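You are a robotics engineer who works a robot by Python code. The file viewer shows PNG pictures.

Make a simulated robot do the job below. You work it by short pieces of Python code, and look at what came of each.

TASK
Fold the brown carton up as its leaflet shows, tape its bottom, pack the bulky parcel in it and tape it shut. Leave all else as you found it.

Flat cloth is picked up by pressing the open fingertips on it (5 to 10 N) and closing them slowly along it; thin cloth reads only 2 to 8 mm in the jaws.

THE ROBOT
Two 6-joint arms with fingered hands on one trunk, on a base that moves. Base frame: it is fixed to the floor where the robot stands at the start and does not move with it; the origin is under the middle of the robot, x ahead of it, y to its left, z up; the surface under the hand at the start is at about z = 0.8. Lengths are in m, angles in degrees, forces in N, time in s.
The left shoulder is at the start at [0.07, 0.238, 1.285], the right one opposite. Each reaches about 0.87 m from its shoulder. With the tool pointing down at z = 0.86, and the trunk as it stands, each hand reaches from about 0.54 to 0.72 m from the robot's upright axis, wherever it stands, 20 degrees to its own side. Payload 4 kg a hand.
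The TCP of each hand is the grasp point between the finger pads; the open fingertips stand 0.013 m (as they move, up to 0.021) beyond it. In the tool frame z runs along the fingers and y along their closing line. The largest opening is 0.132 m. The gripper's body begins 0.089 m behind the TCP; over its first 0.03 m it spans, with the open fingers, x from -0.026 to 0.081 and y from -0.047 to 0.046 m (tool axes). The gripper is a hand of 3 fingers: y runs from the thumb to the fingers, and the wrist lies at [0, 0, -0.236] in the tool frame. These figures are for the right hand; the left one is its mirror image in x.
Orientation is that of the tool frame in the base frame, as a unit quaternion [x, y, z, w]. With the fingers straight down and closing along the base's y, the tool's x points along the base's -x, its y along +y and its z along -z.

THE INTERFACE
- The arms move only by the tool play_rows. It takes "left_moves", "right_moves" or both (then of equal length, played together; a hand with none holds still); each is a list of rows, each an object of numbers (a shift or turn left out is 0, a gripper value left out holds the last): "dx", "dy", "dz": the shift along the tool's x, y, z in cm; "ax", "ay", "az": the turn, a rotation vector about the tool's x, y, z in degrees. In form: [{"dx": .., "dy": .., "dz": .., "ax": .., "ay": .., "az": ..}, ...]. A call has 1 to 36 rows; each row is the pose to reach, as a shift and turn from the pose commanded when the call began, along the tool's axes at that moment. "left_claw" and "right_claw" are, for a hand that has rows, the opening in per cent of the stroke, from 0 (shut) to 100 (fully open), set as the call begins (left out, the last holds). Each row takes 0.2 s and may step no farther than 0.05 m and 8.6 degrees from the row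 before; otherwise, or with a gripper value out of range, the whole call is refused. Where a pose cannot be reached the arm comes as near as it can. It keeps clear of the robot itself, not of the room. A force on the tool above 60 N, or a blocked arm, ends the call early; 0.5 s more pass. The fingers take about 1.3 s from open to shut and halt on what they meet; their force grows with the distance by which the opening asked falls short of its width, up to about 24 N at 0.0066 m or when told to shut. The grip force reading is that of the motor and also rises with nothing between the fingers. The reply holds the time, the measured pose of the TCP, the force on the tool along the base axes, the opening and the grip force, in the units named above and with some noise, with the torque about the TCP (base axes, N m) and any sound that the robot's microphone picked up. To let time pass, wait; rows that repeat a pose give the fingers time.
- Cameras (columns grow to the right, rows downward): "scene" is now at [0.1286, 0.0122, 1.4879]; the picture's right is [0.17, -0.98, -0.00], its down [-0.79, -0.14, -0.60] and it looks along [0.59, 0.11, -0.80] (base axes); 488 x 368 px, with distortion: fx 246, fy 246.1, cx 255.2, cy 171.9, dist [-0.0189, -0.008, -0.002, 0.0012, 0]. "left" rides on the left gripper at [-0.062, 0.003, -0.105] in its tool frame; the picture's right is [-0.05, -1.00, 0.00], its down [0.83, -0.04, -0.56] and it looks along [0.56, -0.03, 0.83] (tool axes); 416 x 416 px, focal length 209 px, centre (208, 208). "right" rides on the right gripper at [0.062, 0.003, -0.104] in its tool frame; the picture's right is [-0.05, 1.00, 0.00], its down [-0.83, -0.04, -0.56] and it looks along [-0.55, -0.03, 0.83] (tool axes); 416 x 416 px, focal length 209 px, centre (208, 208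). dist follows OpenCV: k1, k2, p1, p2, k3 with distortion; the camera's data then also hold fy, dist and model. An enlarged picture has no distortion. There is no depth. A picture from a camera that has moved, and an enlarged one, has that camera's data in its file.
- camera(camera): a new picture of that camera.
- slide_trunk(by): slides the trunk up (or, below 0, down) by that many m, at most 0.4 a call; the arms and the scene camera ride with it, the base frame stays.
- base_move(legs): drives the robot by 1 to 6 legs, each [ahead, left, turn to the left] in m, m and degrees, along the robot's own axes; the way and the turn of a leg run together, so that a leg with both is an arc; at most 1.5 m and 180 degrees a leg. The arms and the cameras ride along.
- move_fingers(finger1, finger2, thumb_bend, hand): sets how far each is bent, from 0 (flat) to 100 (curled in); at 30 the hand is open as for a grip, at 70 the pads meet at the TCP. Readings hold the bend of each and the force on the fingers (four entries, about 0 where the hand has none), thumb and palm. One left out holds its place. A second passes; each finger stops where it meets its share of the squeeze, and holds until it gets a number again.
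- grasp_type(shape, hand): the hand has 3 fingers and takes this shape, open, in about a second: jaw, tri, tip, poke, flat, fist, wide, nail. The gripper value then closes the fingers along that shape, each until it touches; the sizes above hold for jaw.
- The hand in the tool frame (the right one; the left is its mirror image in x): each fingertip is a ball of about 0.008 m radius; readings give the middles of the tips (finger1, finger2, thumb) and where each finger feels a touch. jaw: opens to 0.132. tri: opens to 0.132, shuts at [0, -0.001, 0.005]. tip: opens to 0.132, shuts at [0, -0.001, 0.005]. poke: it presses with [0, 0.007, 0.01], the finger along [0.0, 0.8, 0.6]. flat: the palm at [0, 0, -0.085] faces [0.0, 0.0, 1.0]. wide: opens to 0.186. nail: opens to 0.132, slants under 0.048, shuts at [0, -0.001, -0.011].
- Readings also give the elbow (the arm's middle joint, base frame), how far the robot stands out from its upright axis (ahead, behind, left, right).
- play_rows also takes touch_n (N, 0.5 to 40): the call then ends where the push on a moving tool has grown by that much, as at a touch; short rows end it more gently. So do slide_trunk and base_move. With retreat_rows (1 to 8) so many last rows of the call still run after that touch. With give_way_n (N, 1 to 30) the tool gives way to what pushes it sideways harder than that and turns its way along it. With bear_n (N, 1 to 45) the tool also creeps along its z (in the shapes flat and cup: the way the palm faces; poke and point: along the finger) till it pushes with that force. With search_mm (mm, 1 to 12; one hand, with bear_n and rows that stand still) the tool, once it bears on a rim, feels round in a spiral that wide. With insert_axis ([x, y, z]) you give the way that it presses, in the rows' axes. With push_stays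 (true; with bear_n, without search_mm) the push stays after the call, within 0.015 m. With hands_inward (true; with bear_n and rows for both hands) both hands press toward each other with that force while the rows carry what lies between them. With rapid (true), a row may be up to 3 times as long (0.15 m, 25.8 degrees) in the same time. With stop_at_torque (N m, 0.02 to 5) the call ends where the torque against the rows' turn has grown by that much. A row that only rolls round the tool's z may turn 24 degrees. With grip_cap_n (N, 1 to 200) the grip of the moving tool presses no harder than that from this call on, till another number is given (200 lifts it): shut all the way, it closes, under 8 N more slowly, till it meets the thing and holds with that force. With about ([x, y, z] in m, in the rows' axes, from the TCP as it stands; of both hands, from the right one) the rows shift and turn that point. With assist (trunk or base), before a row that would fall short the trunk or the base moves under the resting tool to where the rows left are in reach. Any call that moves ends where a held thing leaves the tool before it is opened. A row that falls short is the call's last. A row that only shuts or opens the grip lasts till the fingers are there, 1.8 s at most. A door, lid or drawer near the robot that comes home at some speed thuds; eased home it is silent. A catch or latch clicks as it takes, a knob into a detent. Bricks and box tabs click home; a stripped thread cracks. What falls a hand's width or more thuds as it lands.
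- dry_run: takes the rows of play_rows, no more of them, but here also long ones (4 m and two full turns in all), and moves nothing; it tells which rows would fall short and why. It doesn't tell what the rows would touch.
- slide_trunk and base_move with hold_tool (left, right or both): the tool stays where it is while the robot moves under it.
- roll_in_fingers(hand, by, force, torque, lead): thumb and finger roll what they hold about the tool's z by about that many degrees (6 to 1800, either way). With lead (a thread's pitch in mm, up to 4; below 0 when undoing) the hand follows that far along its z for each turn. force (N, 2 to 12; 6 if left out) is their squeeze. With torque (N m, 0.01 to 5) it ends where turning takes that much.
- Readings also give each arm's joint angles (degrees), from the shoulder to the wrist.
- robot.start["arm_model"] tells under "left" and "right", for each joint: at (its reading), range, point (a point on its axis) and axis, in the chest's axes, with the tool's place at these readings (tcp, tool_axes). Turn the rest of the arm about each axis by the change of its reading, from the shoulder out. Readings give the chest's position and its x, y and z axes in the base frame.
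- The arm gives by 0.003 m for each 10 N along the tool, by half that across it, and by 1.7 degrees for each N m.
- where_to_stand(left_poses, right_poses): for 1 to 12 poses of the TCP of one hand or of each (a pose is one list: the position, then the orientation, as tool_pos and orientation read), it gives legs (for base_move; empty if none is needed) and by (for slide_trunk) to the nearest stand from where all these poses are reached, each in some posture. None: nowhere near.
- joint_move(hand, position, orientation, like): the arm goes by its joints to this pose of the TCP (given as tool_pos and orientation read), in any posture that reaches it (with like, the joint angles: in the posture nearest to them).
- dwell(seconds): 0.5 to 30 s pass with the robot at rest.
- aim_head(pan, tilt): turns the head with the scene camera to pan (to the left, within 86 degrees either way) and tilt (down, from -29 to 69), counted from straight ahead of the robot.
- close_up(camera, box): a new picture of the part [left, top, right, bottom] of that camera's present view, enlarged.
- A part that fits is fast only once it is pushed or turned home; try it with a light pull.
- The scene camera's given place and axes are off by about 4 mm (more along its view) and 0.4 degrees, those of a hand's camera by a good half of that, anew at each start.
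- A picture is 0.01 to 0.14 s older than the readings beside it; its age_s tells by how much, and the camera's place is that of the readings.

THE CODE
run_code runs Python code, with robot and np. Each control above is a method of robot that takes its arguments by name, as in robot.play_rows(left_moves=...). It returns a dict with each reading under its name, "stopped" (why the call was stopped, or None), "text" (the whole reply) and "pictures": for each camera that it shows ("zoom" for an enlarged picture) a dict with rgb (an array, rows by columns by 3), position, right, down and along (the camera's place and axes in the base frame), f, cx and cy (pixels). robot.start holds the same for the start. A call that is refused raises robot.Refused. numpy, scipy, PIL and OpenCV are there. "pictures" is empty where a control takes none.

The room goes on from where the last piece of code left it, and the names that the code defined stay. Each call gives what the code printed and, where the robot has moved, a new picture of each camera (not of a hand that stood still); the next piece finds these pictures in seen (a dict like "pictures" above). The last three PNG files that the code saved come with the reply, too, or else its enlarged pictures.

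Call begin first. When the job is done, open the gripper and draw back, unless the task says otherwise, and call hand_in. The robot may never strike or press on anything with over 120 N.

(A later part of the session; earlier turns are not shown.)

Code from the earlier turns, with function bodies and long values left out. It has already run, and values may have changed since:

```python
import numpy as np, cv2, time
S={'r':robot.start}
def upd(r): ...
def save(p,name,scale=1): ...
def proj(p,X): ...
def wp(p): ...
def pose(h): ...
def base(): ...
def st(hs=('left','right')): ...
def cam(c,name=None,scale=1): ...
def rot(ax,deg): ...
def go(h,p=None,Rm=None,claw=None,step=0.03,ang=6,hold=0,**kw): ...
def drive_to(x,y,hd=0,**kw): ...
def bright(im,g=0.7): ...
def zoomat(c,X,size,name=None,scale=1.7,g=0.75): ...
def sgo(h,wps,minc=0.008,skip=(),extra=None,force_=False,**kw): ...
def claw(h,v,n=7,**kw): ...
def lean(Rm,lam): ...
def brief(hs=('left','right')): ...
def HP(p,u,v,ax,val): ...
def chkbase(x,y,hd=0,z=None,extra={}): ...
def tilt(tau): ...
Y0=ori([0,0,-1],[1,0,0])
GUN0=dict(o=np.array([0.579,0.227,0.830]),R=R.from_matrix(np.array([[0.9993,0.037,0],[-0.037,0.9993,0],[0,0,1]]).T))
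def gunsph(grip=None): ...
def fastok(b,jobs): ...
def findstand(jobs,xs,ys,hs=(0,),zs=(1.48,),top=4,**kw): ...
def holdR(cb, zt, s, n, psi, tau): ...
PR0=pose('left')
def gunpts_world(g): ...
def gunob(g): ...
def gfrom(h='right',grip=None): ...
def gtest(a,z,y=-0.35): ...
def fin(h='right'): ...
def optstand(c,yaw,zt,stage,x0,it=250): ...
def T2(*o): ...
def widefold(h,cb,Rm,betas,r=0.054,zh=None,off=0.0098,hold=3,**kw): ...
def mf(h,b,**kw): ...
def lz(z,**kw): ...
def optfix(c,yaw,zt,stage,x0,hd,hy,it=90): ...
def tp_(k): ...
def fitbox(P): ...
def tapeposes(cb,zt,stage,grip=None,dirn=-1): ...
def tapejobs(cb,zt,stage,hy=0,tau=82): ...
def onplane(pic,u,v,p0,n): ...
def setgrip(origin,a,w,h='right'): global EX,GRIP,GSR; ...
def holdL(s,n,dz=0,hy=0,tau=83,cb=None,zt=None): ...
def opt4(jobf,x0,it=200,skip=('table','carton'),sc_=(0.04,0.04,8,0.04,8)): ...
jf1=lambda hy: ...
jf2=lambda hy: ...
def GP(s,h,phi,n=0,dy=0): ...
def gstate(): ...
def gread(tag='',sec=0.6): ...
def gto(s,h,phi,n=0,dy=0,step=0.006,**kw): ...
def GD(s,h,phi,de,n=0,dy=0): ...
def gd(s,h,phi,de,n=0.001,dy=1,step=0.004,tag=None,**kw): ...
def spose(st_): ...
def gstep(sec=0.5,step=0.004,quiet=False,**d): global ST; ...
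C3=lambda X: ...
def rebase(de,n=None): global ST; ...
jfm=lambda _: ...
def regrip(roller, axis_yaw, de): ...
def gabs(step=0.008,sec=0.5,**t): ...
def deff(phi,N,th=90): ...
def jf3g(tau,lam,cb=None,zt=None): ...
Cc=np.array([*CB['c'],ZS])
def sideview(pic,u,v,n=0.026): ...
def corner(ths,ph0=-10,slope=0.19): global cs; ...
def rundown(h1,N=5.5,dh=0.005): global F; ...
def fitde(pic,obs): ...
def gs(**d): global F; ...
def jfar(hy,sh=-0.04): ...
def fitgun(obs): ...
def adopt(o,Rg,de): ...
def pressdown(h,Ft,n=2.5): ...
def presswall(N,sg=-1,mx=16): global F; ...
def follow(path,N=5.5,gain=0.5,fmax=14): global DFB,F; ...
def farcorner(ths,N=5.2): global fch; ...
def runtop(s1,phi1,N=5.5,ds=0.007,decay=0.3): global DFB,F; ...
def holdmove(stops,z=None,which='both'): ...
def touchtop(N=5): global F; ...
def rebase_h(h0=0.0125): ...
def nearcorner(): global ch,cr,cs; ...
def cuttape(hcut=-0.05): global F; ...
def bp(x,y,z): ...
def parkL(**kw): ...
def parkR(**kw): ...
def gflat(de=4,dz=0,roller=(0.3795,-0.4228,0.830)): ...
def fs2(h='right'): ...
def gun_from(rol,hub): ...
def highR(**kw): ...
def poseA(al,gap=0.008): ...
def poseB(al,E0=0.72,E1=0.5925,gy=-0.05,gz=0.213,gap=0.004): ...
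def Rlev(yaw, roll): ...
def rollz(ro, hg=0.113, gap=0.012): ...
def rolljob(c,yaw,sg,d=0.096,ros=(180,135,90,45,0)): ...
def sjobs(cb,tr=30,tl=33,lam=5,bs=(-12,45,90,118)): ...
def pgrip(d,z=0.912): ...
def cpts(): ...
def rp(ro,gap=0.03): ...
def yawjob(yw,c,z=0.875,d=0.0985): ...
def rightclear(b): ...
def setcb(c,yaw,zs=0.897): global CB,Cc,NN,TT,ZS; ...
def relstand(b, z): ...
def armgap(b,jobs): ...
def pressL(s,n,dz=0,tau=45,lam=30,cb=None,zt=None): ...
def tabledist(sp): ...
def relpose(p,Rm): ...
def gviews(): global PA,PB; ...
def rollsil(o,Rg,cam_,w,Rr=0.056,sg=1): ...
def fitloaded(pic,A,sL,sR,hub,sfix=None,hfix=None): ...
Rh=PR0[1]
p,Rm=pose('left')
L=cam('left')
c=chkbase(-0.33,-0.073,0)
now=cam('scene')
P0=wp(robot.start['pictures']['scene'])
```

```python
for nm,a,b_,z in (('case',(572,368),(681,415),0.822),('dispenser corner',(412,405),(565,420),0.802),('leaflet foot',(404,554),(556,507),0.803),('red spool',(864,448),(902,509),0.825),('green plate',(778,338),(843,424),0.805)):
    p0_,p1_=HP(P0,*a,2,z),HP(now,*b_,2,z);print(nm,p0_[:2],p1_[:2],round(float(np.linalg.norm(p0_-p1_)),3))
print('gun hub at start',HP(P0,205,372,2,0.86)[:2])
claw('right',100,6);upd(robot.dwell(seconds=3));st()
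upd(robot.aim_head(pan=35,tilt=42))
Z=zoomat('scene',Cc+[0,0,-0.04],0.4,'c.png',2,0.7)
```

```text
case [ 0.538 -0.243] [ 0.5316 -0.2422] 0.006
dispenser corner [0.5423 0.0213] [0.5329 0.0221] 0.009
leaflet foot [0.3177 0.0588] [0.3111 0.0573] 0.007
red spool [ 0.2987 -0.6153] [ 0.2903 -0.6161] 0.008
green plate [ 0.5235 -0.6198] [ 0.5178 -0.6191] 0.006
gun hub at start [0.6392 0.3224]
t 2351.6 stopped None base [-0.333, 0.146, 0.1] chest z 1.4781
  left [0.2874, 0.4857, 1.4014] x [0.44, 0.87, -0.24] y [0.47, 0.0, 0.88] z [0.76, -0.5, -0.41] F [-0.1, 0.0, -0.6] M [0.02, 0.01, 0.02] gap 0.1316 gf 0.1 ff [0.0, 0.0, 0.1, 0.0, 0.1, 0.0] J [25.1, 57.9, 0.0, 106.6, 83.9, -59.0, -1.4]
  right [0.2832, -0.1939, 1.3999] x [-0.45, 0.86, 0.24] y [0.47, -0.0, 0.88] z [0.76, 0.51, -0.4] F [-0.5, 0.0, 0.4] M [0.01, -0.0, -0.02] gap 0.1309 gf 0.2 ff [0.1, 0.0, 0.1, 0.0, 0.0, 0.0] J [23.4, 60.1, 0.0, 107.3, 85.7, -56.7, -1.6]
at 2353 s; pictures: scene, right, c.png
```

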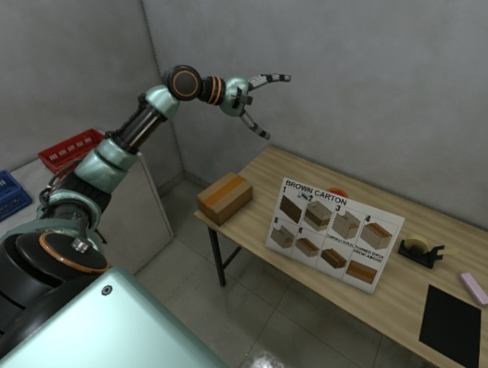

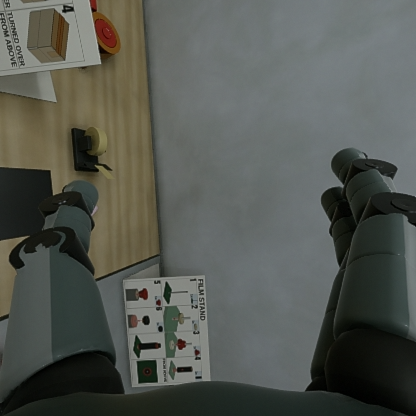

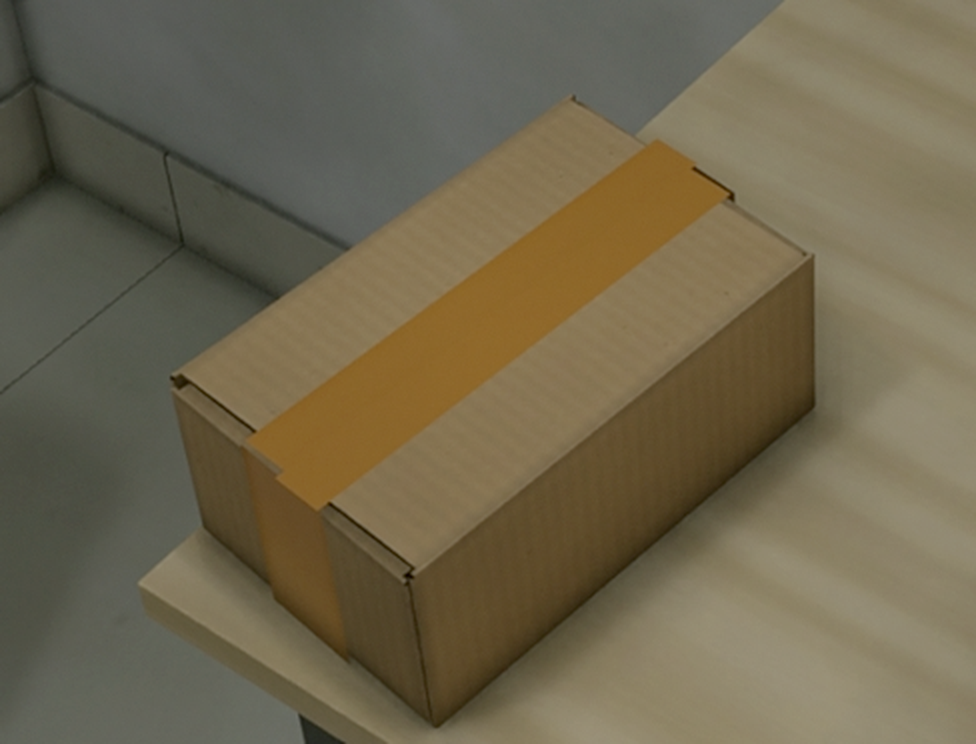

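Request:
hand_in()

```text
Handed in.
```

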